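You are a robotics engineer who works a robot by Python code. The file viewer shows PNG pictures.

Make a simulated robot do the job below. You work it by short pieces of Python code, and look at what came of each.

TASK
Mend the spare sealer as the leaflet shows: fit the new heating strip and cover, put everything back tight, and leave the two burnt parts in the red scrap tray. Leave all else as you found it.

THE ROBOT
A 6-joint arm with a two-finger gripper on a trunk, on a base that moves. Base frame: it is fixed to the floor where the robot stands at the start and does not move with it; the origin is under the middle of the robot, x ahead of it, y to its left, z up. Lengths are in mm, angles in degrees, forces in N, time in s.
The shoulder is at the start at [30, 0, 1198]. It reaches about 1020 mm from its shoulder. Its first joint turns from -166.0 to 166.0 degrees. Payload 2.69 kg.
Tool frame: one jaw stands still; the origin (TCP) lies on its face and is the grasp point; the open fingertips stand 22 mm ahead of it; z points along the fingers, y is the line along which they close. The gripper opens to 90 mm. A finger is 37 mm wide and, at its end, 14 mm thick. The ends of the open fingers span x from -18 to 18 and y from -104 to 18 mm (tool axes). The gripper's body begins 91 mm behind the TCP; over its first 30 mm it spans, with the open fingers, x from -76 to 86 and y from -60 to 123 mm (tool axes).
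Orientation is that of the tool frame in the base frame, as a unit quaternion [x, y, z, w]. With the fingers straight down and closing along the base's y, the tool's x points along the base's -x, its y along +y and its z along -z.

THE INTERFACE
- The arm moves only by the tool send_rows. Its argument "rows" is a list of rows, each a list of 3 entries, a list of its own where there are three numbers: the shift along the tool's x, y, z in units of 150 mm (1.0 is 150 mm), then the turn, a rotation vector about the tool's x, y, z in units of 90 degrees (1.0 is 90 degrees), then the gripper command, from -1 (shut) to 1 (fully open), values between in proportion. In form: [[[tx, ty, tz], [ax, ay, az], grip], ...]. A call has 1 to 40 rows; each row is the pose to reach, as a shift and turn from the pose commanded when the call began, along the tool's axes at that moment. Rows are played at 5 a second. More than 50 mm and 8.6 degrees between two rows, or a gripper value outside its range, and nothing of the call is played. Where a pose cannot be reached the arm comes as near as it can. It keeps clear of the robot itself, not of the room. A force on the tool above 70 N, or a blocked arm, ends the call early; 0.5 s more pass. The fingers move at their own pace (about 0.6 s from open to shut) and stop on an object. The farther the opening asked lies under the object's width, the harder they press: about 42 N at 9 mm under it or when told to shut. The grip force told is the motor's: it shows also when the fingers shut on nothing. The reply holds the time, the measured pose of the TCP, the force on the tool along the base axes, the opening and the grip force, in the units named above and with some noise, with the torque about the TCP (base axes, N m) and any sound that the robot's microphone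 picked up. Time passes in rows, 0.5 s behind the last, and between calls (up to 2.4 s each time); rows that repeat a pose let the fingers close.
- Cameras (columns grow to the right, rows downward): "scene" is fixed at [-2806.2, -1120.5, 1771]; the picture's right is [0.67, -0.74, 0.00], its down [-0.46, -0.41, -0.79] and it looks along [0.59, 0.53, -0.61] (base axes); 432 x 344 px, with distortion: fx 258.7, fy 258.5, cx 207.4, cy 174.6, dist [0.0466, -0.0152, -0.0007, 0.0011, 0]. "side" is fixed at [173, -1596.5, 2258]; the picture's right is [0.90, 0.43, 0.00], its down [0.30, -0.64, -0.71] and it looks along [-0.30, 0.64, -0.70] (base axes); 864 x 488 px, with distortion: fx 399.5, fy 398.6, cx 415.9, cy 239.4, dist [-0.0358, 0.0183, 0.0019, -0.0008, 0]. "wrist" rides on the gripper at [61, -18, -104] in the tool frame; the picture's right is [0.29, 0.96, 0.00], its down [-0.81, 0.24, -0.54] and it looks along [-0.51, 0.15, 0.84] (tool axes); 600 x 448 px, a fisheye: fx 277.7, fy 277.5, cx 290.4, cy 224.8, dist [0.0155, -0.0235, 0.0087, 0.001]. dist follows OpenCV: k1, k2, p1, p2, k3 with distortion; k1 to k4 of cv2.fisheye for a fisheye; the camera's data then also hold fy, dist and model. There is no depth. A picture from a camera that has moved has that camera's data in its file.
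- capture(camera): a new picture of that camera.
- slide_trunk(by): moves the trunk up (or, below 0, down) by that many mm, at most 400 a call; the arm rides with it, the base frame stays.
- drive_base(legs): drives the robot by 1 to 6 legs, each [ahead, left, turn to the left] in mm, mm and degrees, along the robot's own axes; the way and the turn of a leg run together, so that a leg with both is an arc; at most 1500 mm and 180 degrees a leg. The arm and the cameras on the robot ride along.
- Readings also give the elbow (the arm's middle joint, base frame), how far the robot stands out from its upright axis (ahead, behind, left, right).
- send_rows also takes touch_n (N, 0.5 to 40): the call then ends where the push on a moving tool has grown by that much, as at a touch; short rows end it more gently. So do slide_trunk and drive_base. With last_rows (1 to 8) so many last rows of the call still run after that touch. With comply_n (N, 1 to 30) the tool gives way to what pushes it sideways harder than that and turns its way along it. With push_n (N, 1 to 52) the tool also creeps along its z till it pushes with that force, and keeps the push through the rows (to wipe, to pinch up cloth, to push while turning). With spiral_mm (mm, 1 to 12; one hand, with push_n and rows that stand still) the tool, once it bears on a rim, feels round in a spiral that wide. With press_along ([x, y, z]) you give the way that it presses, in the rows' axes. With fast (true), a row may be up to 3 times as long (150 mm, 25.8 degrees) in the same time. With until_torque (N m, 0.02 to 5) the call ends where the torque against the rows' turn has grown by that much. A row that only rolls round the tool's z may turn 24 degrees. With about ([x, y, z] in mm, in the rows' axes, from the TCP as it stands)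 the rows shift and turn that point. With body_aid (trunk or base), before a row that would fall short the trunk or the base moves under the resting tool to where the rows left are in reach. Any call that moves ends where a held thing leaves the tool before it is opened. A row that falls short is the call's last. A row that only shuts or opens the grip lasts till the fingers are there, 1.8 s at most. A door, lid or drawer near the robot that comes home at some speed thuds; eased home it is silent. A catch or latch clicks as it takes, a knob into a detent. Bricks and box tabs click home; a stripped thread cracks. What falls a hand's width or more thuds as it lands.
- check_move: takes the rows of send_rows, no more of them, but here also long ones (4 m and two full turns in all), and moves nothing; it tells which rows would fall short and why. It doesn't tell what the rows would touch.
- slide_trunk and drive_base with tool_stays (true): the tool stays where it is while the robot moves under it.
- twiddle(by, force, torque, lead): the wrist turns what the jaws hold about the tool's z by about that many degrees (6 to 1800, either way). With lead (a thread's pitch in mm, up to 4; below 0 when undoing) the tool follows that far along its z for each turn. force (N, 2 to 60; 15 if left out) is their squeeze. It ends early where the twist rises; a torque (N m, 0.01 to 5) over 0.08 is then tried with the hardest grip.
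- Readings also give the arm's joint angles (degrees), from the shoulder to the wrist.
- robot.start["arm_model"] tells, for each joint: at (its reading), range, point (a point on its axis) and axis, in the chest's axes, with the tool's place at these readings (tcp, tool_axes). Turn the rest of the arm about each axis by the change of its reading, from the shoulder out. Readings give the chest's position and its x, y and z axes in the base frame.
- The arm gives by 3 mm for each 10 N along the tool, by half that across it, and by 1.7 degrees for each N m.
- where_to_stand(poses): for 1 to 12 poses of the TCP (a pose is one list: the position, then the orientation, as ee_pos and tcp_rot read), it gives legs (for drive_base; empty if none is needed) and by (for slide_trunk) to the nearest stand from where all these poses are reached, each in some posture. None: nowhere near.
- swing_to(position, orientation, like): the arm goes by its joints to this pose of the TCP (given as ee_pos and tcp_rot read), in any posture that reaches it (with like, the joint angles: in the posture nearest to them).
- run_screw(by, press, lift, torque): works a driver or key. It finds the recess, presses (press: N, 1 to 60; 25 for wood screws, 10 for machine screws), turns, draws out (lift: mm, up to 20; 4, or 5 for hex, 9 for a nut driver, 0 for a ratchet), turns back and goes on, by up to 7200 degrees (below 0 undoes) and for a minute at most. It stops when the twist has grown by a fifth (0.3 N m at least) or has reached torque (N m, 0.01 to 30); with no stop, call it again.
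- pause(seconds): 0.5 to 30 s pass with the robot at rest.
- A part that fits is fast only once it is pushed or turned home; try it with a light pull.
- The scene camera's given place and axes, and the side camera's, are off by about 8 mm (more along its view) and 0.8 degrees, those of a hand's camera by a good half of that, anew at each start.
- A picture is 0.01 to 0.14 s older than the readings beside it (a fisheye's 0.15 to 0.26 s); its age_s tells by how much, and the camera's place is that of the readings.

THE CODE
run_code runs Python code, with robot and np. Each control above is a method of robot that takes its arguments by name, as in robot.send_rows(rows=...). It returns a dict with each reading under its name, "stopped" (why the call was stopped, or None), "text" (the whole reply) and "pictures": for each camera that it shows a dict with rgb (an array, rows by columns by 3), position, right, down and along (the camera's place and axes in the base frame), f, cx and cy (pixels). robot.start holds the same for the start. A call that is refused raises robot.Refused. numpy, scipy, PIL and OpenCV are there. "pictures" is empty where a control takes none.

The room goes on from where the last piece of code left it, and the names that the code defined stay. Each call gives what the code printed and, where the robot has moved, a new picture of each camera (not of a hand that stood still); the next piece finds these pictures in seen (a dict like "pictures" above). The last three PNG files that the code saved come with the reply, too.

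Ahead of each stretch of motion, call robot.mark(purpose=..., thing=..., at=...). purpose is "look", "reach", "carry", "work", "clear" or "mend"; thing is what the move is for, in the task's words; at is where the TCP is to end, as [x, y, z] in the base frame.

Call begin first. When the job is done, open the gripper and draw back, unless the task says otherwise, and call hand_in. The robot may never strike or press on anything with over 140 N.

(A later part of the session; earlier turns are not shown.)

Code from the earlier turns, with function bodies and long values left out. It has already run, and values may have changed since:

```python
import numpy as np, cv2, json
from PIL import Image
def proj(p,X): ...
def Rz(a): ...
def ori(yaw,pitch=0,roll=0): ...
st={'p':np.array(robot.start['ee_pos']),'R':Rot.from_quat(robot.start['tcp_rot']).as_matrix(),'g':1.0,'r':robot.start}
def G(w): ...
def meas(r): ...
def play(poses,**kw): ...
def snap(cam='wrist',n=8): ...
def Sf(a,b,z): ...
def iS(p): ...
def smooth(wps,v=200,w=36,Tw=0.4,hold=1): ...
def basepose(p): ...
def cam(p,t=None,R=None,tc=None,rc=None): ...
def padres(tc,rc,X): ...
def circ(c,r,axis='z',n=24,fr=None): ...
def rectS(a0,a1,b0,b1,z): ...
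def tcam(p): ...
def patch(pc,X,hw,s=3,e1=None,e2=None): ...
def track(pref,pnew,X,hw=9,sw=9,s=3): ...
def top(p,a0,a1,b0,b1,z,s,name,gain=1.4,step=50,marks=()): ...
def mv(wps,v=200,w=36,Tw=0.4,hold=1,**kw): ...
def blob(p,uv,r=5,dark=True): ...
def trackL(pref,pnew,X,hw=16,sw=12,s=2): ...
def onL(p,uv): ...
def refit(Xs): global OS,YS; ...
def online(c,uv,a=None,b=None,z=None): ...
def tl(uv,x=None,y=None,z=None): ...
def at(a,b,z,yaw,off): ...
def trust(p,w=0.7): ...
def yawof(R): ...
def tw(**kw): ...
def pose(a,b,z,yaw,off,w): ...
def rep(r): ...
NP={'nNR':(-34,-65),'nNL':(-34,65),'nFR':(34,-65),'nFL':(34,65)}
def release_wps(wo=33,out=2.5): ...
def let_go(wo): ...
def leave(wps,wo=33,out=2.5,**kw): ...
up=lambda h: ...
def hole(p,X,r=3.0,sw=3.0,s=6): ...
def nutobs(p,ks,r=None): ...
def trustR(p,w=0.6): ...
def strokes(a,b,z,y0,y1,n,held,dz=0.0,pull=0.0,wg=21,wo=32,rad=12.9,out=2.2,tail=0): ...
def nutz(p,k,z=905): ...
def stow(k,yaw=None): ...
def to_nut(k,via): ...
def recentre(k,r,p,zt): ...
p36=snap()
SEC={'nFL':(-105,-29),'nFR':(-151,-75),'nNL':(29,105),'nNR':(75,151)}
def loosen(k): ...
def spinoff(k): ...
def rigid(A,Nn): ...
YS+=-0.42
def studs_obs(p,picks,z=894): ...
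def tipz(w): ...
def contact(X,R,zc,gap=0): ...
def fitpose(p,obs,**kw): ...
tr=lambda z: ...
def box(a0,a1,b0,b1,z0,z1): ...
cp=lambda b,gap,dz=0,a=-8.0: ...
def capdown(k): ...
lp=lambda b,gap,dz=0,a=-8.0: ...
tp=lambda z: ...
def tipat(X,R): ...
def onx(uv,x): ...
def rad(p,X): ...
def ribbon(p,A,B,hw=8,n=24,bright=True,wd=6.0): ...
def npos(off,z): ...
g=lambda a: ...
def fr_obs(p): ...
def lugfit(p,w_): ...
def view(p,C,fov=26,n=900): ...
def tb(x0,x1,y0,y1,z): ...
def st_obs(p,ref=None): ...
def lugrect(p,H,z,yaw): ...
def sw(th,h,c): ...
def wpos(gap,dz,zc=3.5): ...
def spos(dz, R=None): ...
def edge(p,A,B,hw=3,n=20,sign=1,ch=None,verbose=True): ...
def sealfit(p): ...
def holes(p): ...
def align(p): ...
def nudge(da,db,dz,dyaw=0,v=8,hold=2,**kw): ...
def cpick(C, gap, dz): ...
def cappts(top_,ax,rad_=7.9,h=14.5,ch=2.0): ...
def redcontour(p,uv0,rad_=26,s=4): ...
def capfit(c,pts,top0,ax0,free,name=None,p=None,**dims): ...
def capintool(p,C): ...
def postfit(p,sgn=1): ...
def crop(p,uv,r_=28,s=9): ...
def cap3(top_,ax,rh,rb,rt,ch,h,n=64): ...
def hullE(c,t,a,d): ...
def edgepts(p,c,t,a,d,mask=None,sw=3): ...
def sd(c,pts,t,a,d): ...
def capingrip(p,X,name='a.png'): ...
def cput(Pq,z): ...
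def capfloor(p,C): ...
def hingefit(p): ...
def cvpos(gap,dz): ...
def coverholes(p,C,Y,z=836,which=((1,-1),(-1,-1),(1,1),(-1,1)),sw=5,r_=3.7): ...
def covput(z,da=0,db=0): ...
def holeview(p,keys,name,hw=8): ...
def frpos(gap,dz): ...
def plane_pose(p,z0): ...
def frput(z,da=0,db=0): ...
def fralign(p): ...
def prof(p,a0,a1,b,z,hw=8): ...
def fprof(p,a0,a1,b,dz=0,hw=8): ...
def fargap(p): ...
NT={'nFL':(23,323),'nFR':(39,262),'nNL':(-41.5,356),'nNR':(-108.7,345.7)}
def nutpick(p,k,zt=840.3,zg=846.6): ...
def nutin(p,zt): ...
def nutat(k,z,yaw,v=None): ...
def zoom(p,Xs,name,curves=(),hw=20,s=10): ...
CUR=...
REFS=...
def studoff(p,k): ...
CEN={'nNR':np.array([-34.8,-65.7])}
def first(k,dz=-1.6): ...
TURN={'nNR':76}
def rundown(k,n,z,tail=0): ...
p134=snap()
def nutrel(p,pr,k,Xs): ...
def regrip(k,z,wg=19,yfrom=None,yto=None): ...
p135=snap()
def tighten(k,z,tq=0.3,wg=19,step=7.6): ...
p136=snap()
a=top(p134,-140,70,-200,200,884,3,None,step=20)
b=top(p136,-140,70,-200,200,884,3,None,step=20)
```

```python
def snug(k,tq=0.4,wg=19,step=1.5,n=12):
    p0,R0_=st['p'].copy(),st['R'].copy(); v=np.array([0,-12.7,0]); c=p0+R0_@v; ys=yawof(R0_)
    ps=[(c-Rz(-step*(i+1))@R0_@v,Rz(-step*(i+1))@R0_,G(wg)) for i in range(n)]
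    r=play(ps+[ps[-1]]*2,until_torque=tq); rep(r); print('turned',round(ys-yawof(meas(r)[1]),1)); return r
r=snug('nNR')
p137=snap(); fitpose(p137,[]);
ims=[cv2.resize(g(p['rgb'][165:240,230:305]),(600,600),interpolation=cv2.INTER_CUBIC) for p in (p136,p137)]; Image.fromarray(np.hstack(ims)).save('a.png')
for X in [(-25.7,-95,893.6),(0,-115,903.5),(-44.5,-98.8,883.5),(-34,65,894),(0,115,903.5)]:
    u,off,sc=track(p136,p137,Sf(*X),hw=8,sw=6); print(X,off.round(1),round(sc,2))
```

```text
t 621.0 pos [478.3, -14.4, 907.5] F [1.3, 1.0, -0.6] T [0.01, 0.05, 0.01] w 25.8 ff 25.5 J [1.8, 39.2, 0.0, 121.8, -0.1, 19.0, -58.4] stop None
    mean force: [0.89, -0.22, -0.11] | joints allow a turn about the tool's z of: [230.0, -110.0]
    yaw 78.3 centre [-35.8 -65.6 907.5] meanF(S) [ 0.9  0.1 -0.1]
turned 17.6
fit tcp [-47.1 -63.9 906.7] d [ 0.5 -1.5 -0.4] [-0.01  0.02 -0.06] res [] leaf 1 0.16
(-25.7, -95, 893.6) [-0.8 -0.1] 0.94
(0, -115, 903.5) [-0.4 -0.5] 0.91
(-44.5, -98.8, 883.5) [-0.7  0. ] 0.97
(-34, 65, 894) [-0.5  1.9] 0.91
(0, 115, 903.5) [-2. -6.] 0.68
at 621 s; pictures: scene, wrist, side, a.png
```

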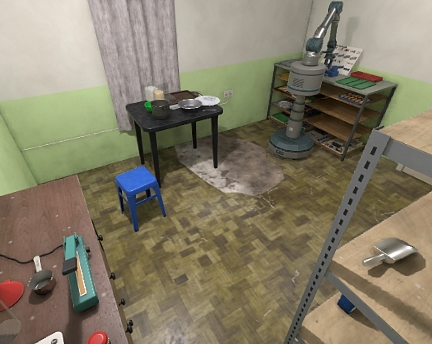

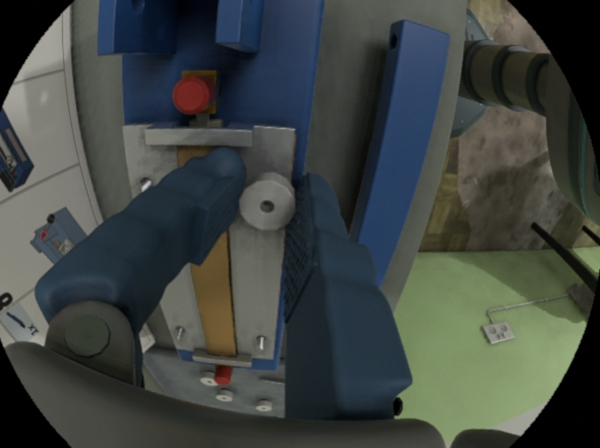

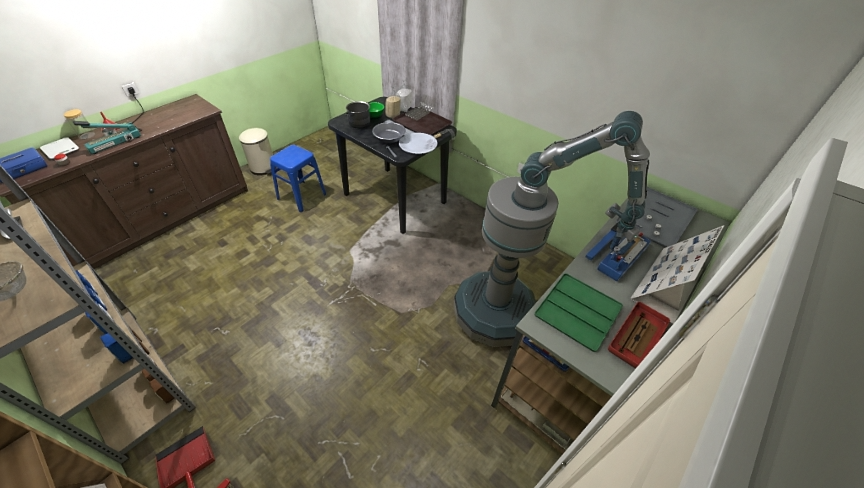

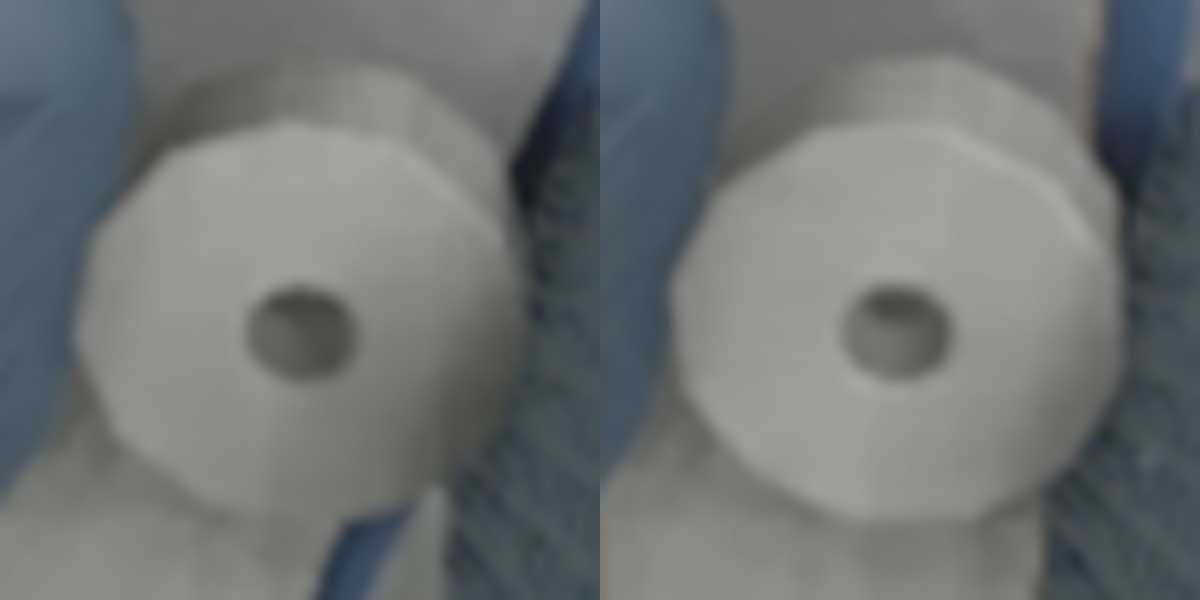

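```python
regrip('nNR',907.9,wg=15,yto=126)
r=play([(st['p'],st['R'],G(15))])
p138=snap()
r=snug('nNR',tq=0.45,wg=15,step=4,n=10)
p139=snap(); fitpose(p139,[]); fitpose(p138,[])
ims=[cv2.resize(g(p['rgb'][165:240,230:305]),(600,600),interpolation=cv2.INTER_CUBIC) for p in (p138,p139)]; Image.fromarray(np.hstack(ims)).save('a.png')
def poly(p,k,z=900):
    """turn of the nut's twelve corners in the sealer's frame"""
    c=cam(p); uv,off,sc=hole(p,Sf(*NP[k],z)); C=np.array(NP[k])+off; th=np.radians(np.arange(0,360,2.)); rr=np.arange(11,14.6,.1); im=p['rgb'].astype(np.float32).mean(2)
    X=np.array([[Sf(C[0]+r_*np.cos(t),C[1]+r_*np.sin(t),z) for r_ in rr] for t in th]); U=proj(c,X.reshape(-1,3)).astype(np.float32); V=cv2.remap(im,U[:,:1],U[:,1:],cv2.INTER_CUBIC).reshape(len(th),-1)
    D=np.abs(np.gradient(cv2.GaussianBlur(V,(0,0),1.2),axis=1)); w=D.max(1); e=rr[D.argmax(1)]
    from scipy.ndimage import gaussian_filter1d as gf
    res=e-gf(e*w,10,mode='wrap')/gf(w,10,mode='wrap'); res=np.clip(res,-.4,.4); z_=(res*np.minimum(w,np.median(w)*1.5)*np.exp(12j*th)).sum()
    return round(np.degrees(np.angle(z_))/12%30,1),round(abs(z_)/np.minimum(w,np.median(w)*1.5).sum(),3)
print([poly(p,'nNR') for p in (p134,p136,p137,p138,p139)])
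for X in [(-25.7,-95,893.6),(0,-115,903.5),(-44.5,-98.8,883.5),(-34,65,894),(-20,-133.5,930.5)]:
    u,off,sc=track(p136,p139,Sf(*X),hw=8,sw=8); print(X,off.round(1),round(sc,2))
```

```text
t 622.7 pos [478.3, -26.2, 908.3] F [-0.3, -0.4, -0.1] T [-0.05, 0.24, 0.12] w 25.0 ff 42.0 J [3.3, 39.1, 0.0, 121.7, -0.1, 19.5, -108.3] stop None
    joints allow a turn about the tool's z of: [280.0, -60.0]
t 623.0 pos [478.3, -26.2, 908.3] F [-0.7, -1.2, -0.2] T [0.0, 0.29, 0.13] w 25.0 ff 41.6 J [3.2, 39.1, 0.0, 121.7, -0.2, 19.5, -108.2] stop None
    mean force: [-0.64, -1.25, -0.27] | joints allow a turn about the tool's z of: [280.0, -60.0]
t 626.7 pos [478.8, -17.2, 906.6] F [-4.6, -1.3, 3.7] T [-0.07, -0.01, 0.18] w 25.0 ff 41.9 J [2.0, 39.2, 0.0, 121.7, -0.5, 19.2, -66.5] stop None
    mean force: [-3.19, -1.03, 3.45] | joints allow a turn about the tool's z of: [240.0, -100.0]
    yaw 86.7 centre [-34.  -66.2 906.6] meanF(S) [-2.6 -2.1  3.4]
turned 39.3
fit tcp [-46.2 -65.5 907.2] d [ 0.1 -0.1  0.1] [-0.   -0.   -0.01] res [] leaf 1 0.02
[(np.float64(26.6), np.float64(0.081)), (np.float64(24.1), np.float64(0.075)), (np.float64(22.6), np.float64(0.064)), (np.float64(20.8), np.float64(0.058)), (np.float64(9.5), np.float64(0.085))]
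(-25.7, -95, 893.6) [0.1 0.6] 0.96
(0, -115, 903.5) [-0.   0.4] 0.95
(-44.5, -98.8, 883.5) [0.2 0.8] 0.98
(-34, 65, 894) [0.7 1.7] 0.96
(-20, -133.5, 930.5) [0.  0.2] 0.84
at 627 s; pictures: scene, wrist, side, a.png
```

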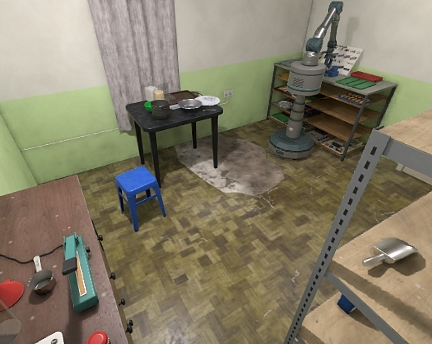

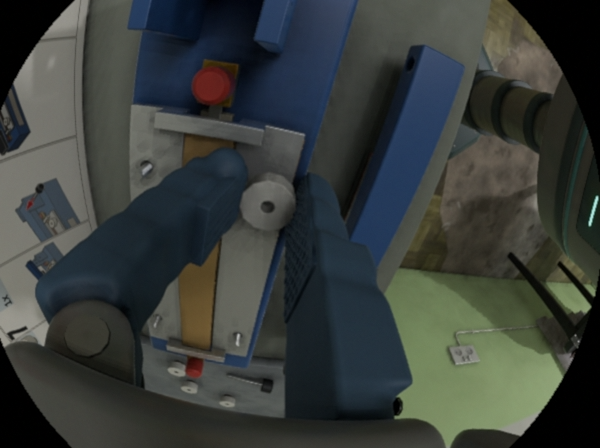

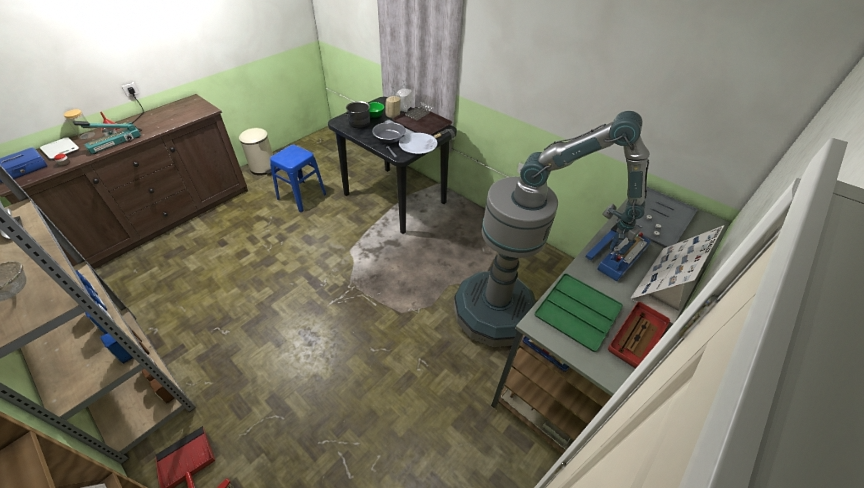

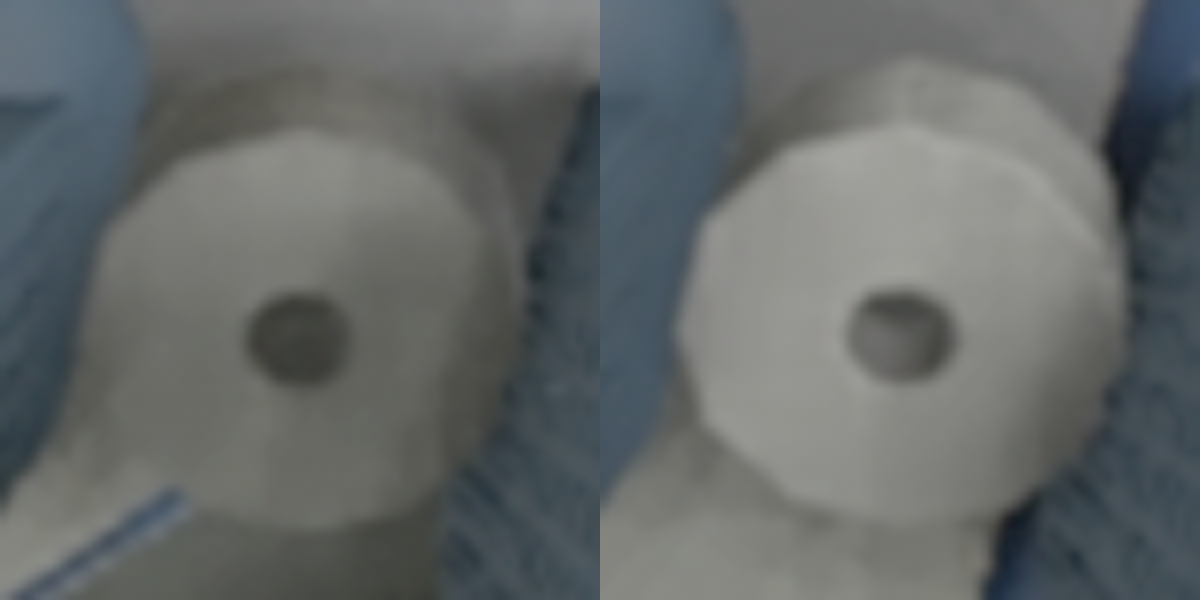

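```python
NT.update({'nNL':(-42.0,353.5),'nFL':(22,322)})
def to_tray(k,yaw,via):
    a,b=NT[k]; robot.mark(purpose='reach',thing='thumb nut',at=at(a,b,847,yaw,13).tolist())
    return leave([(up(14),None,None,60),(up(38),None,G(35),130)]+via+[(at(a,b-6,897,yaw,16),ori(YS+yaw),None),(at(a,b,872,yaw,16),None,None,110),(at(a,b,856,yaw,16),None,None,50)],wo=32,out=2.2,v=220,w=40,hold=1)
r=to_tray('nNL',96,[(at(-36,200,945,92,16),ori(YS+92),None)])
p140=snap();fitpose(p140,[])
for k in ('nNL','nFL','nFR'):
    uv,off,sc=hole(p140,Sf(*NT[k],840.3),sw=5); print(k,(np.array(NT[k])+off).round(1),round(sc,2))
```

```text
t 633.0 pos [620.3, 375.1, 853.7] F [0.3, -0.5, -1.0] T [0.03, 0.0, 0.0] w 34.3 ff 0.0 J [-32.6, 67.7, 0.0, 64.0, -0.4, 48.4, -41.8] stop None
    joints allow a turn about the tool's z of: [210.0, -130.0]
    S [-59.5 351.4 853.7] err [-1.6 -0.4 -2.3] rot err [-0.51  0.04  0.29]
nNL [-41.6 352.9] 0.71
nFL [ 23.6 320.6] 0.77
nFR [ 33.6 256.6] 0.0
at 633 s; pictures: scene, wrist, side
```

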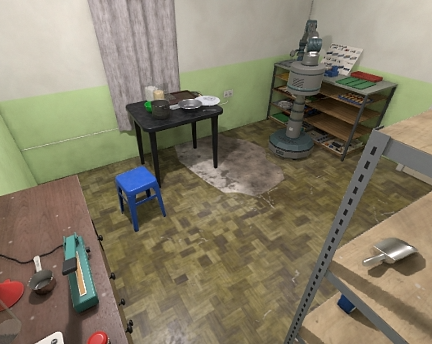

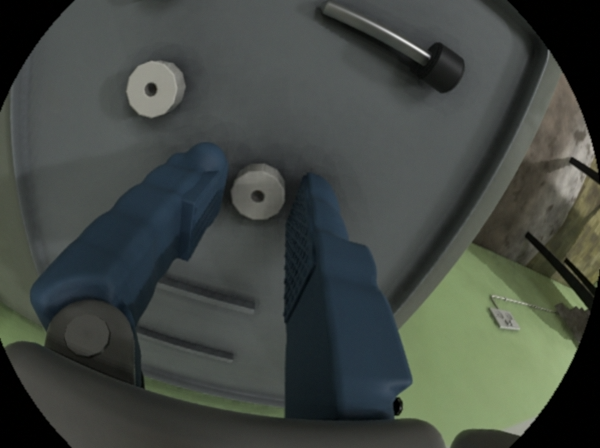

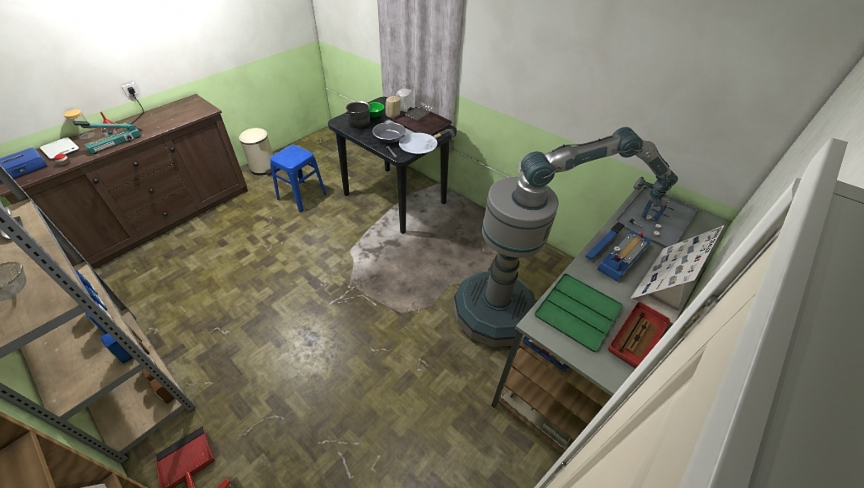

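```python
def nutpick(p,k,zt=840.3,zg=846.7):
    t,R=p['fit']; uv,off,sc=hole(p,Sf(*NT[k],zt),sw=5); C=Sf(*(np.array(NT[k])+off),zt)
    tgt=C+R[:,1]*13.2; tgt[2]=zg; P=tgt-0.5*(t-st['p']); d=P-st['p']; print('nut',iS(C).round(1),round(sc,2),'tcp',iS(t).round(1),'move',(d@Rz(YS)).round(1))
    dl=d.copy(); dl[2]=0; dy=R[:,1]*(dl@R[:,1])
    r=mv([(st['p']+dl-dy*0.6+[0,0,d[2]*0.6],None,None,22),(P,None,G(33),12)],Tw=0.2,hold=0)
    return play([(P,st['R'],G(21))]*2)
r=nutpick(p140,'nNL')
p141=snap();fitpose(p141,[]); NV=nutin(p141,840.3)
k='nNL'; y1=SEC[k][1]
if 24.3<r['grip_width']<26.5 and NV[2]<8.6:
    robot.mark(purpose='carry',thing='thumb nut',at=nutat(k,909,y1).tolist())
    S_=Rz(YS)@np.array([-0.7,-0.7,0])
    r=mv([(up(14),None,None,50),(up(70),None,None,150),(at(-40,210,950,101,13),ori(YS+101),None),(nutat(k,948,y1)+S_+Rz(YS)@[0,20,0],ori(YS+y1),None),(nutat(k,935,y1)+S_,None,None,110),(nutat(k,920,y1)+S_,None,None,45)],v=220,w=40,hold=2)
    p142=snap();fitpose(p142,[]); Image.fromarray(g(p142['rgb'])).resize((1200,896),Image.BICUBIC).save('a.png')
print([(n,iS(globals()[n].get('fit',basepose(globals()[n]))[0]).round(1).tolist(),round(yawof(basepose(globals()[n])[1]))) for n in ['p%d'%i for i in range(17,40)] if n in globals()])
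```

```text
nut [-41.6 352.9 840.3] 0.71 tcp [-59.  351.  853.9] move [ 3.7  0.1 -8.2]
t 634.2 pos [622.2, 374.4, 847.2] F [0.7, -0.4, 0.5] T [0.02, 0.0, 0.03] w 32.8 ff 0.1 J [-32.4, 68.7, 0.0, 63.3, -0.3, 47.9, -42.1] stop None
    joints allow a turn about the tool's z of: [210.0, -130.0]
    S [-57.4 351.5 847.2] err [-3.2 -0.4 -0.6] rot err [-0.31 -0.08  0.29] F(S) [ 0.8 -0.1  0.5]
t 635.0 pos [622.5, 374.3, 847.2] F [0.0, -0.7, 1.7] T [-0.01, -0.02, 0.02] w 25.6 ff 20.4 J [-32.4, 68.8, 0.0, 63.1, -0.4, 48.2, -42.0] stop None
    mean force: [0.03, -0.08, -0.01] | joints allow a turn about the tool's z of: [210.0, -130.0]
nut in tool [ -2.24 -12.12   6.38] 0.69 uv [265.7 209.6]
t 639.3 pos [523.8, 98.5, 919.2] F [0.7, -0.4, -0.6] T [-0.02, 0.0, 0.0] w 25.6 ff 21.0 J [-11.4, 41.3, 0.0, 112.2, -0.5, 26.2, -71.9] stop None
    mean force: [0.0, 0.02, -0.35] | joints allow a turn about the tool's z of: [240.0, -100.0]
    S [-47.6  58.7 919.2] err [-1.7 -0.3 -0.8] rot err [-0.1  -0.2   0.24] F(S) [ 0.8 -0.1 -0.6]
fit tcp [-45.7  57.9 919.5] d [ 1.  -1.1  0.3] [-0.02 -0.02 -0.05] res [] leaf 2 0.12
[('p17', [-96.4, -4.1, 867.1], -90), ('p18', [-95.3, -3.1, 855.2], -90), ('p19', [-16.7, 55.4, 960.4], -90), ('p20', [48.1, 62.9, 915.1], -95), ('p21', [49.4, 61.5, 905.8], -95), ('p22', [47.1, 63.5, 904.5], -95), ('p23', [47.1, 64.5, 905.5], -79), ('p24', [47.9, 69.4, 905.1], -67), ('p25', [39.7, 73.7, 907.7], -30), ('p26', [40.9, 74.9, 908.4], -33), ('p27', [41.0, 74.8, 908.9], -33), ('p28', [40.4, 75.2, 910.9], -33), ('p29', [41.2, 74.3, 931.5], -33), ('p30', [31.9, 334.1, 846.1], -33), ('p31', [45.1, -81.5, 912.1], -149), ('p32', [45.7, -58.4, 906.0], -61), ('p33', [45.8, -58.6, 912.0], -62), ('p34', [52.6, 267.3, 847.5], -62), ('p35', [-42.4, 75.4, 913.3], 32), ('p36', [-43.9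, 57.3, 906.2], 118), ('p37', [-43.7, 58.4, 912.1], 118), ('p38', [-53.8, 354.4, 846.8], 90), ('p39', [-47.3, -58.6, 911.2], 62)]
at 639 s; pictures: scene, wrist, side, a.png
```

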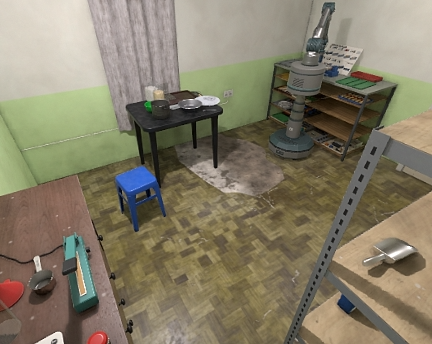

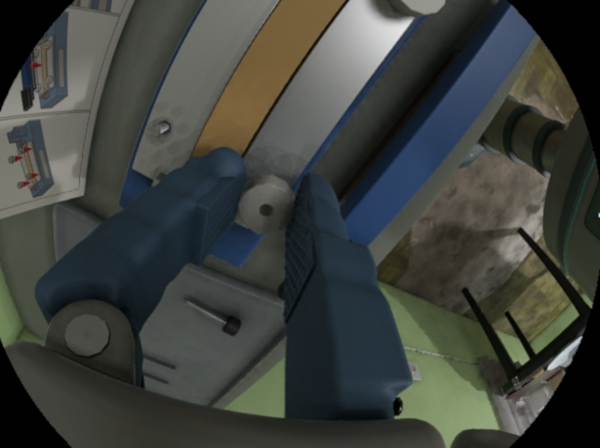

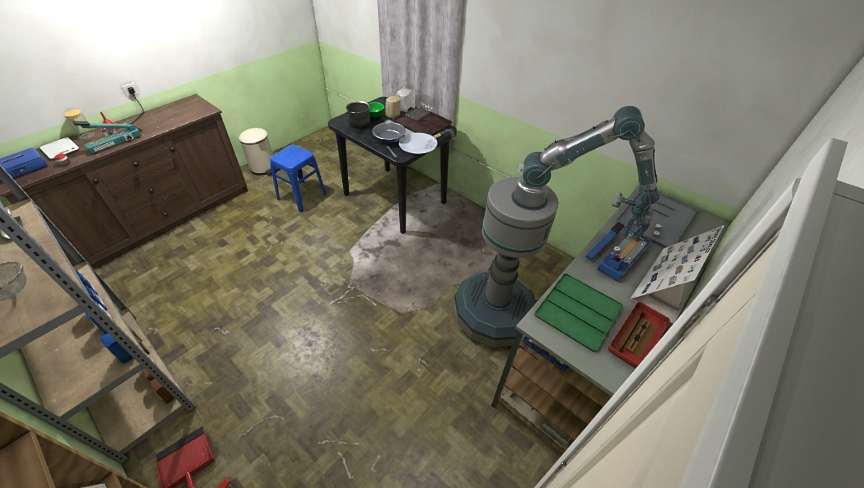

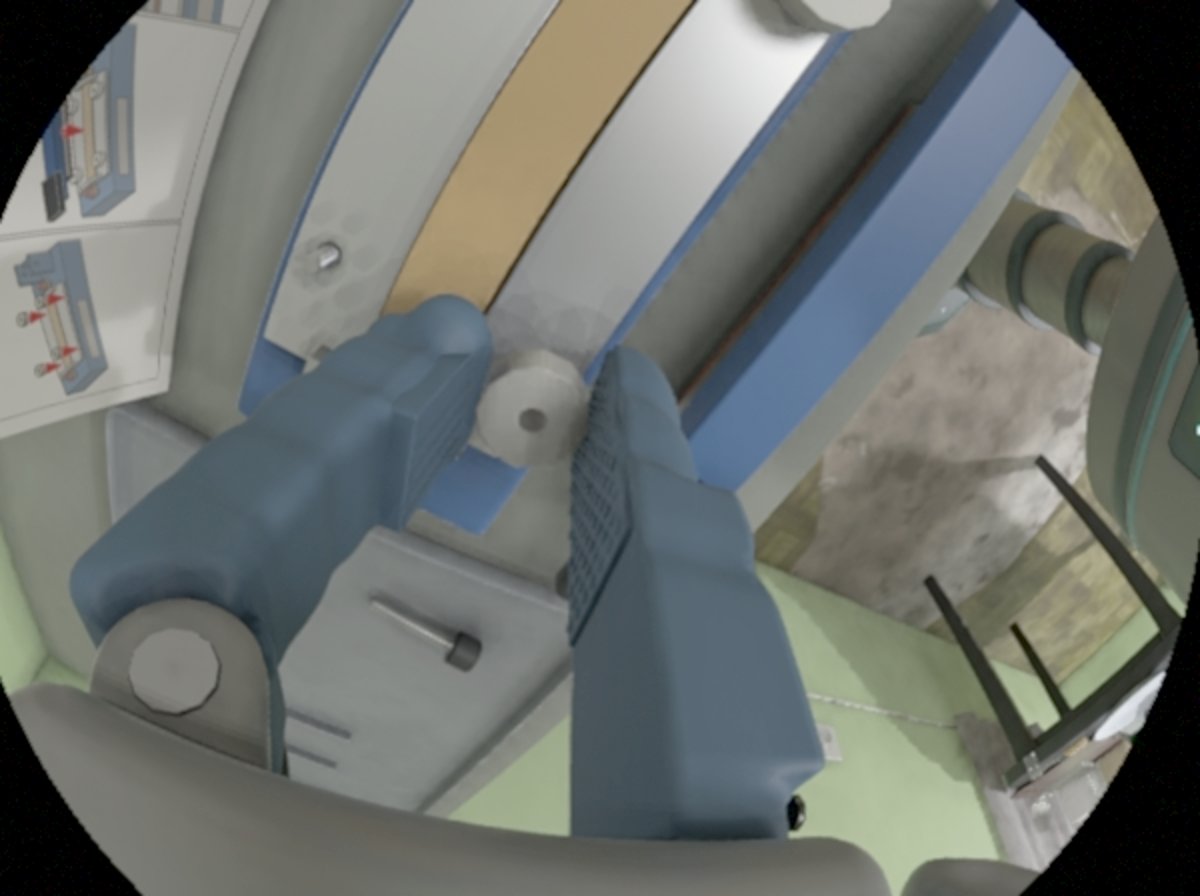

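```python
def refnut(pr,k,z=900.2):
    uv,off,sc=hole(pr,Sf(*NP[k],z),sw=4); print('ref',(np.array(NP[k])+off).round(2),round(sc,2)); return np.array(NP[k])+off
def studoff(p,k,show_=True):
    p.setdefault('fit',basepose(p)); pr,Xs,S0=REFS[k]; o=[]
    for X in Xs:
        u,off,sc=track(pr,p,Sf(*X),hw=8,sw=4)
        if show_: print('  ',X,off.round(2),round(sc,2))
        if sc>0.75: o.append(off)
    o=np.array(o); stud=S0+np.median(o,axis=0); t,R=p['fit']; v=nutin(p,t[2]-NV[2]); c=iS(t+R@v)
    print('stud',stud.round(2),'nut',c.round(2),'need',(stud-c[:2]).round(2)); return stud-c[:2]
REFS['nNL']=(p36,[(34,65,889),(-50,138,875.5),(50,138,875.5),(44.5,98.8,883.5)],refnut(p36,'nNL'))
d=studoff(p142,'nNL')
a=zoom(p142,[(34,65,889),(-50,138,875.5),(50,138,875.5),(-34,-65,884)],None,CUR+[circ((-34,-65,884),13),[Sf(-50,100,875.5),Sf(-50,138,875.5),Sf(-20,138,875.5),Sf(-50,138,875.5)],[Sf(50,100,875.5),Sf(50,138,875.5),Sf(20,138,875.5),Sf(50,138,875.5)]])
b=zoom(p36,[(34,65,889),(-50,138,875.5),(50,138,875.5),(-34,65,900)],None,CUR+[circ((-34,65,900),3),[Sf(-50,100,875.5),Sf(-50,138,875.5),Sf(-20,138,875.5),Sf(-50,138,875.5)],[Sf(50,100,875.5),Sf(50,138,875.5),Sf(20,138,875.5),Sf(50,138,875.5)]])
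Image.fromarray(np.vstack([a,b])).save('a.png')
```

```text
ref [-33.6  63.9] 0.68
   (34, 65, 889) [-0.67 -0.42] 0.82
   (-50, 138, 875.5) [-0.36  1.65] 0.91
   (50, 138, 875.5) [ 0.19 -1.16] 0.83
   (44.5, 98.8, 883.5) [-0.93 -0.77] 0.99
nut in tool [ -2.29 -12.14   6.42] 0.65 uv [265.7 209.6]
stud [-34.11  63.31] nut [-34.6   63.31 913.16] need [ 0.48 -0.01]
at 639 s; pictures: a.png
```

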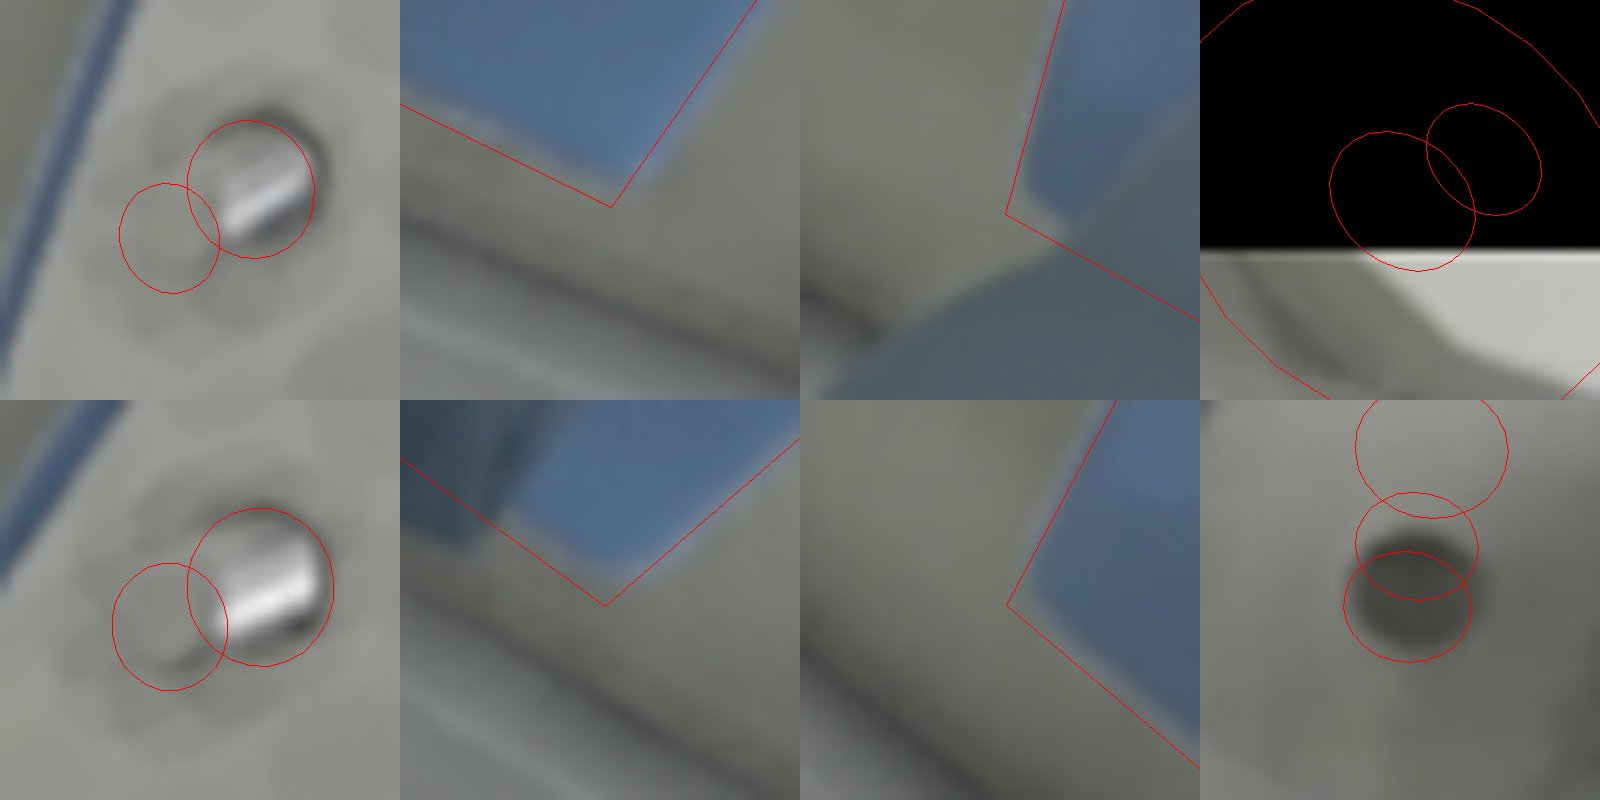

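```python
P=st['p']+Rz(YS)@np.array([0.2,0.4,-2.0])
r=mv([(P,None,None,8),(P+[0,0,-12],None,None,10)],Tw=0.2,hold=1,touch_n=3.5)
p143=snap(); fitpose(p143,[]); d=studoff(p143,'nNL',False); print(iS(st['p']))
```

```text
t 640.5 pos [525.4, 98.7, 916.6] F [0.0, 0.6, 1.9] T [-0.03, 0.0, 0.02] w 25.6 ff 20.9 J [-11.4, 41.7, 0.0, 111.9, -0.5, 26.1, -71.9] stop stopped in row 4: the force on the tool changed by as much as was asked; the commanded pose now lies on the row's line, as far along as the tool got
    joints allow a turn about the tool's z of: [240.0, -100.0] | stopped in row 4: the force on the tool changed by as much as was asked; the commanded pose now lies on the row's line, as far along as the tool got
    S [-46.2  59.5 916.6] err [-0.5  0.1 10.6] rot err [-0.1  -0.2   0.24] F(S) [-0.2  0.6  1.9]
fit tcp [-44.6  58.9 917.2] d [ 0.6 -0.   0.6] [ 0.   -0.04 -0.02] res [] leaf 1 0.1
nut in tool [ -2.29 -12.15   6.41] 0.65 uv [265.6 209.6]
stud [-34.3   63.32] nut [-33.46  64.3  910.8 ] need [-0.84 -0.98]
[-45.63  59.39 916.6 ]
at 640 s; pictures: scene, wrist, side
```

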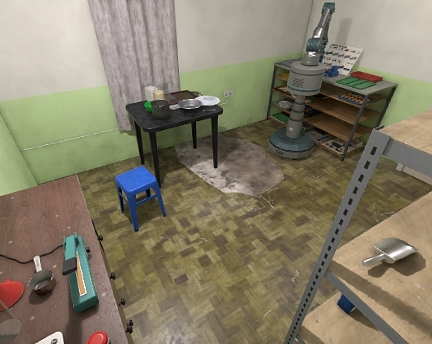

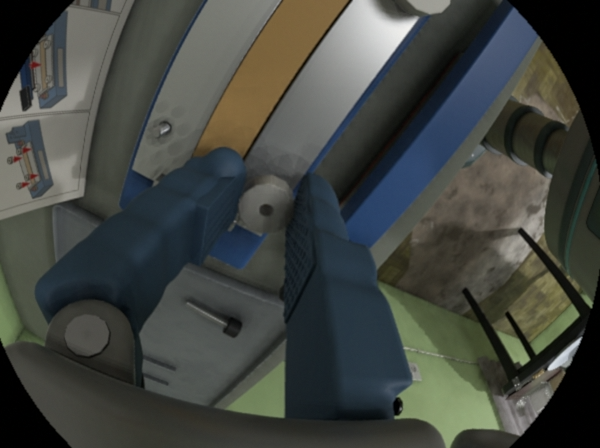

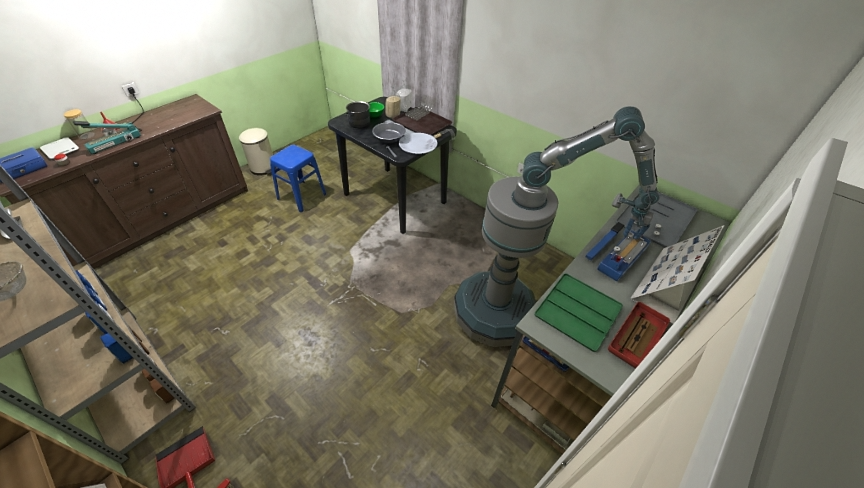

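```python
P=st['p']+Rz(YS)@np.array([-0.6,-0.6,0.0])
r=mv([(P,None,None,3),(P+[0,0,-10],None,None,9)],Tw=0.2,hold=1,touch_n=4)
p144=snap(); fitpose(p144,[]); d=studoff(p144,'nNL',False); print(iS(st['p']))
```

```text
t 642.7 pos [524.6, 98.8, 909.3] F [-0.9, 0.2, 1.0] T [0.02, 0.05, 0.0] w 25.6 ff 20.9 J [-11.4, 42.6, 0.0, 111.9, -0.4, 25.3, -71.9] stop stopped in row 9: the force on the tool changed by as much as was asked; the commanded pose now lies on the row's line, as far along as the tool got
    joints allow a turn about the tool's z of: [240.0, -100.0] | stopped in row 9: the force on the tool changed by as much as was asked; the commanded pose now lies on the row's line, as far along as the tool got
    S [-46.9  59.3 909.3] err [-0.7  0.5  2.7] rot err [-0.21 -0.15  0.24] F(S) [-0.9 -0.1  1. ]
fit tcp [-45.8  58.5 909.2] d [ 0.4 -0.5 -0.1] [-0.01  0.   -0.04] res [] leaf 1 0.09
nut in tool [ -2.59 -12.24   6.39] 0.67 uv [265.3 210.1]
stud [-34.26  63.13] nut [-34.69  64.16 902.87] need [ 0.42 -1.03]
[-46.23  58.79 909.3 ]
at 643 s; pictures: scene, wrist, side
```

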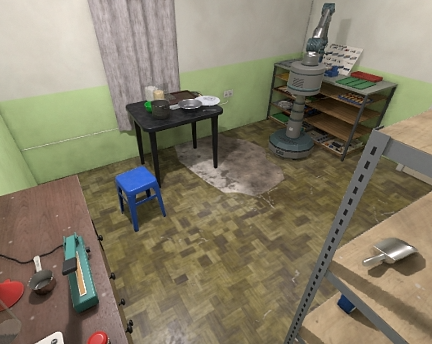

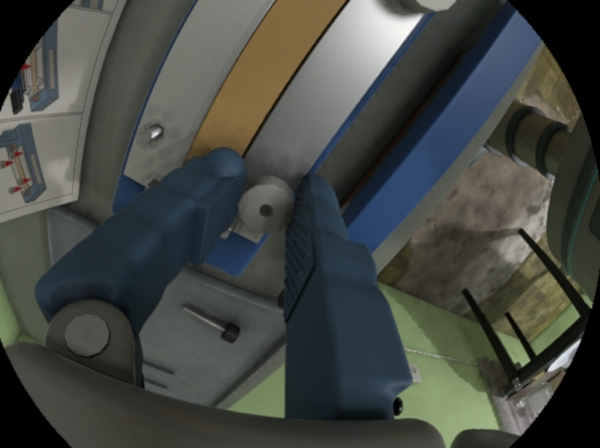

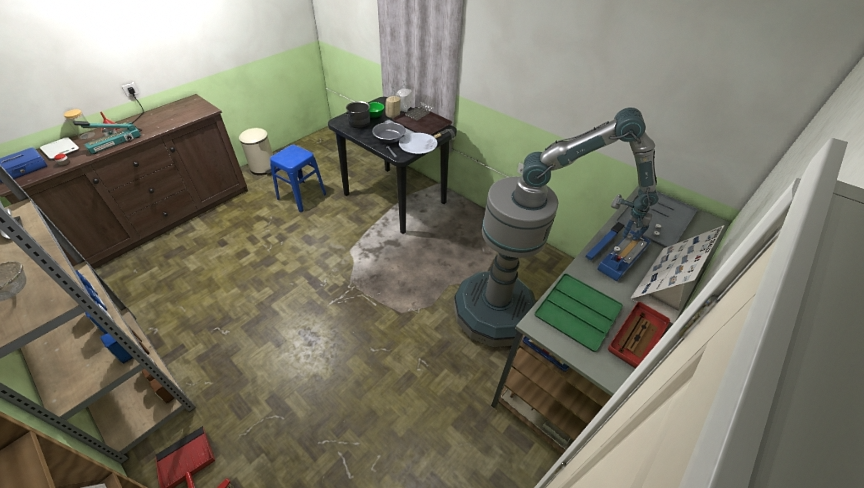

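```python
k='nNL'; NV=np.array([-2.55,-12.2,6.4]); CEN[k]=np.array([-34.7,64.3]); TURN[k]=76
r=first(k,dz=-1.1)
p145=snap(); fitpose(p145,[]); print(nutz(p145,k,903))
mf=np.array(r['mean force'])@Rz(YS); CEN[k]=CEN[k]+np.clip(mf[:2]*0.1,-.5,.5); print(CEN[k])
if not r['stopped']: r=rundown(k,3,908.7)
if not r['stopped']: r=rundown(k,3,908.5,tail=2)
p146=snap(); fitpose(p146,[]); print(nutz(p146,k,902),TURN)
for p in (p145,p146): print(nutrel(p,p145,k,[(-25.7,95,893.6),(0,115,903.5),(-44.5,98.8,883.5),(-50,138,875.5)]))
```

```text
t 645.2 pos [533.5, 111.4, 910.0] F [1.9, 1.8, 3.1] T [0.08, 0.0, 0.02] w 25.6 ff 20.4 J [-12.5, 43.6, 0.0, 109.4, -0.1, 27.0, 4.9] stop None
    mean force: [1.44, 1.75, 3.46] | joints allow a turn about the tool's z of: [160.0, -170.0]
    yaw 29.2 centre [-37.  63. 910.] meanF(S) [0.7 2.2 3.5]
fit tcp [-42.6  74.9 909.1] d [-0.2  0.8 -0.5] [-0.03  0.04  0.08] res [] leaf 2 0.18
(array([-34.4,  65.5, 902.1]), 0.65)
[-34.63  64.52]
t 654.7 pos [538.0, 112.2, 909.2] F [4.3, -0.5, 0.6] T [0.09, -0.07, 0.06] w 25.0 ff 19.3 J [-12.5, 43.7, 0.0, 109.0, -0.1, 27.1, 5.0] stop None
    joints allow a turn about the tool's z of: [160.0, -170.0]
    yaw 29.1 centre [-33.1  65.4 909.2] meanF(S) None
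t 665.0 pos [536.7, 111.7, 908.3] F [1.9, -2.8, 0.9] T [0.09, -0.04, 0.02] w 26.0 ff 20.6 J [-12.6, 43.8, 0.0, 109.2, -0.5, 26.8, 5.6] stop None
    mean force: [2.31, -2.21, -0.39] | joints allow a turn about the tool's z of: [160.0, -170.0]
    yaw 29.0 centre [-34.2  64.4 908.4] meanF(S) [ 3.  -1.2 -0.4]
fit tcp [-40.5  75.6 907.4] d [-0.2 -0.3 -0.5] [ 0.01  0.02 -0.03] res [] leaf 2 0.05
(array([-34. ,  65. , 900.1]), 0.67) {'nNR': 1119, 'nNL': 532}
(array([ 0., -0.]), array([-34.37,  65.5 , 902.08]))
(array([ 1.52, -0.35]), array([-33.22,  65.67, 898.24]))
at 665 s; pictures: scene, wrist, side
```

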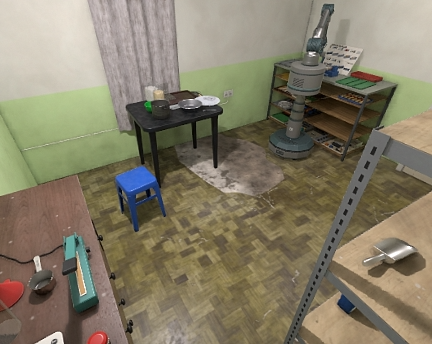

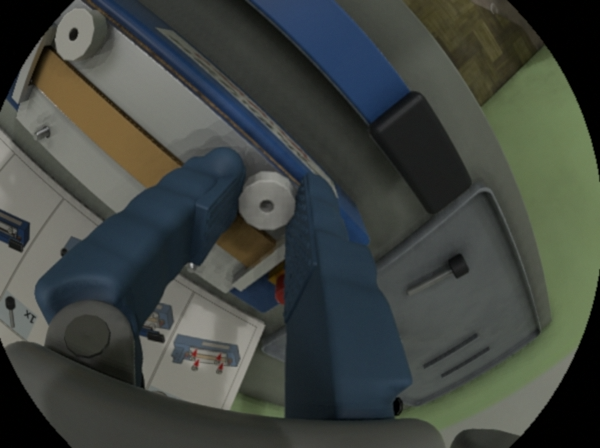

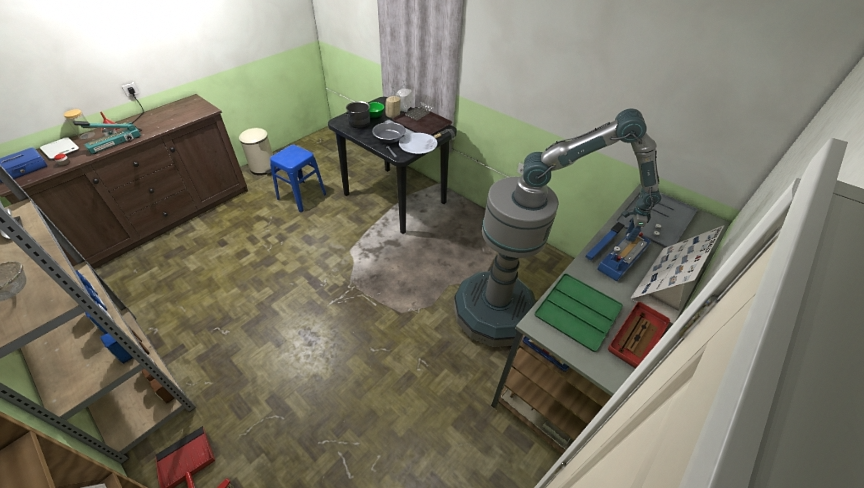

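```python
CEN[k]=CEN[k]+np.array([0.35,-0.1])
def finish(k,z=907.7):
    for n,zz in ((3,z+0.5),(3,z+0.3),(1,z)):
        r=rundown(k,n,zz)
        if r['stopped']: break
    for i in range(3):
        r=regrip(k,z,wg=15); r=tighten(k,z,tq=0.3,wg=15,step=5.1)
        if r['stopped']: return r
    return r
r=finish(k)
p147=snap(); fitpose(p147,[]); print(nutz(p147,k,900),poly(p147,k))
```

```text
t 674.0 pos [536.6, 111.4, 908.3] F [0.1, -0.9, -0.1] T [-0.03, 0.02, -0.02] w 25.2 ff 19.0 J [-12.5, 43.9, 0.0, 109.0, -0.1, 27.1, 4.9] stop None
    joints allow a turn about the tool's z of: [160.0, -170.0]
    yaw 29.1 centre [-34.1  64.1 908.3] meanF(S) None
t 683.2 pos [536.9, 111.7, 908.6] F [1.7, -1.5, 0.4] T [0.01, -0.07, 0.01] w 26.2 ff 20.6 J [-12.6, 43.8, 0.0, 109.2, -0.4, 26.7, 5.3] stop None
    joints allow a turn about the tool's z of: [160.0, -170.0]
    yaw 29.2 centre [-33.9  64.5 908.7] meanF(S) None
t 686.2 pos [537.1, 111.4, 908.2] F [1.3, -0.9, 0.7] T [-0.03, 0.05, 0.03] w 25.1 ff 18.8 J [-12.5, 43.9, 0.0, 109.1, 0.1, 26.9, 4.7] stop None
    joints allow a turn about the tool's z of: [160.0, -170.0]
    yaw 29.1 centre [-33.7  64.3 908.2] meanF(S) None
t 688.6 pos [524.5, 100.3, 908.4] F [-0.7, 1.4, 1.5] T [0.05, 0.28, 0.04] w 25.1 ff 41.8 J [-11.5, 42.9, 0.0, 111.5, 0.3, 25.7, -72.8] stop None
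    joints allow a turn about the tool's z of: [240.0, -100.0]
t 692.4 pos [534.0, 111.7, 908.2] F [0.8, 1.0, 0.7] T [0.1, -0.05, -0.17] w 24.6 ff 40.0 J [-12.4, 43.7, 0.0, 109.4, 0.3, 26.8, -5.4] stop stopped in row 14: the torque grew by the amount asked; the commanded pose is now the measured one
    joints allow a turn about the tool's z of: [180.0, -160.0] | stopped in row 14: the torque grew by the amount asked; the commanded pose is now the measured one
    yaw 39.1 centre [-34.8  64.7 908.2] meanF(S) None
{'nNR': 1119, 'nNL': 1130}
fit tcp [-41.9  73.4 907.7] d [ 0.1 -1.  -0.2] [ 0.01  0.01 -0.06] res [] leaf 3 0.05
(array([-33.9,  64.9, 898.2]), 0.66) (np.float64(23.7), np.float64(0.072))
at 692 s; pictures: scene, wrist, side
```

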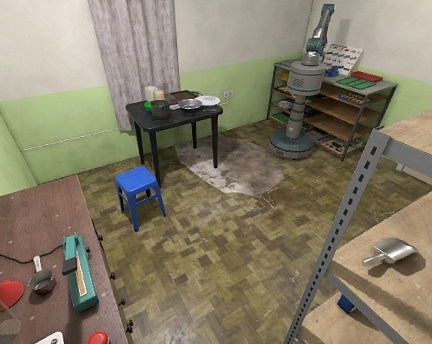

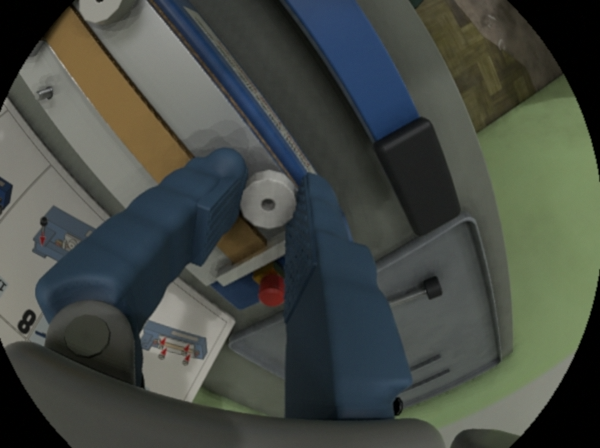

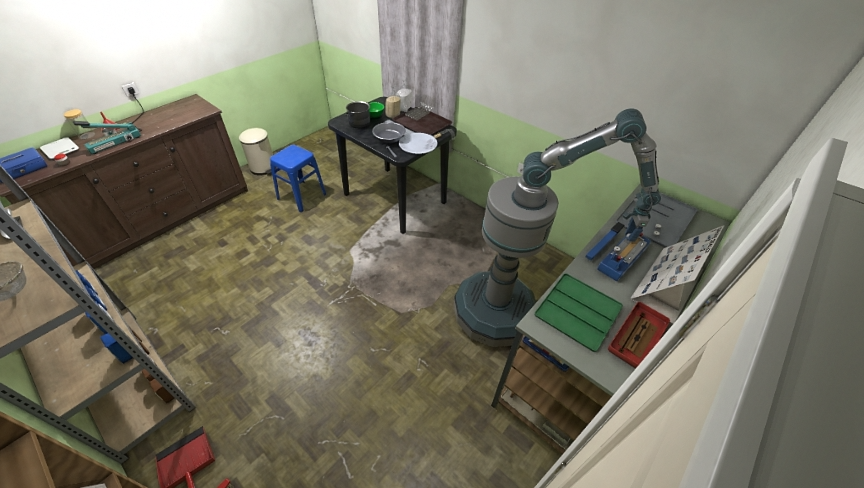

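```python
def lastbit(k,d=9):
    p0,R0_=st['p'].copy(),st['R'].copy(); v=np.array([0,-12.7,0]); c=p0+R0_@v
    ps=[(c-Rz(-d*f)@R0_@v,Rz(-d*f)@R0_,G(15)) for f in (1/3,2/3,1)]
    r=play(ps+[ps[-1]],until_torque=0.75); rep(r); return r
r=lastbit(k)
p148=snap(); fitpose(p148,[]); print(poly(p147,k),poly(p148,k))
ims=[cv2.resize(g(p['rgb'][165:240,230:305]),(600,600),interpolation=cv2.INTER_CUBIC) for p in (p147,p148)]; Image.fromarray(np.hstack(ims)).save('a.png')
NT['nFL']=(23,321)
r=to_tray('nFL',-31,[(at(-5,190,945,-8,16),ori(YS-8),None)])
p149=snap();fitpose(p149,[])
for kk in ('nFL','nFR'):
    uv,off,sc=hole(p149,Sf(*NT[kk],840.3),sw=5); print(kk,(np.array(NT[kk])+off).round(1),round(sc,2))
```

```text
t 693.6 pos [536.7, 111.3, 907.5] F [0.9, 0.3, 0.5] T [0.21, 0.0, 0.3] w 24.6 ff 40.4 J [-12.4, 43.9, 0.0, 108.9, 0.4, 27.4, 2.3] stop None
    joints allow a turn about the tool's z of: [170.0, -170.0]
    yaw 31.2 centre [-33.6  64.3 907.4] meanF(S) None
fit tcp [-40.4  74.9 907.5] d [-0.2  0.3 -0.3] [-0.02  0.02  0.03] res [] leaf 2 0.11
(np.float64(23.7), np.float64(0.072)) (np.float64(18.2), np.float64(0.057))
t 697.8 pos [697.2, 328.0, 855.3] F [-0.1, 0.6, 0.5] T [0.0, -0.01, 0.0] w 34.9 ff 0.0 J [-26.1, 74.7, 0.0, 48.1, 0.2, 56.8, 78.1] stop None
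    joints allow a turn about the tool's z of: [90.0, -250.0]
    S [ 29.4 335.9 855.3] err [-1.9  1.1 -0.7] rot err [ 0.23 -0.02  0.46]
nFL [ 25.3 322.9] 0.76
nFR [ 42.3 266.7] 0.29
at 698 s; pictures: scene, wrist, side, a.png
```

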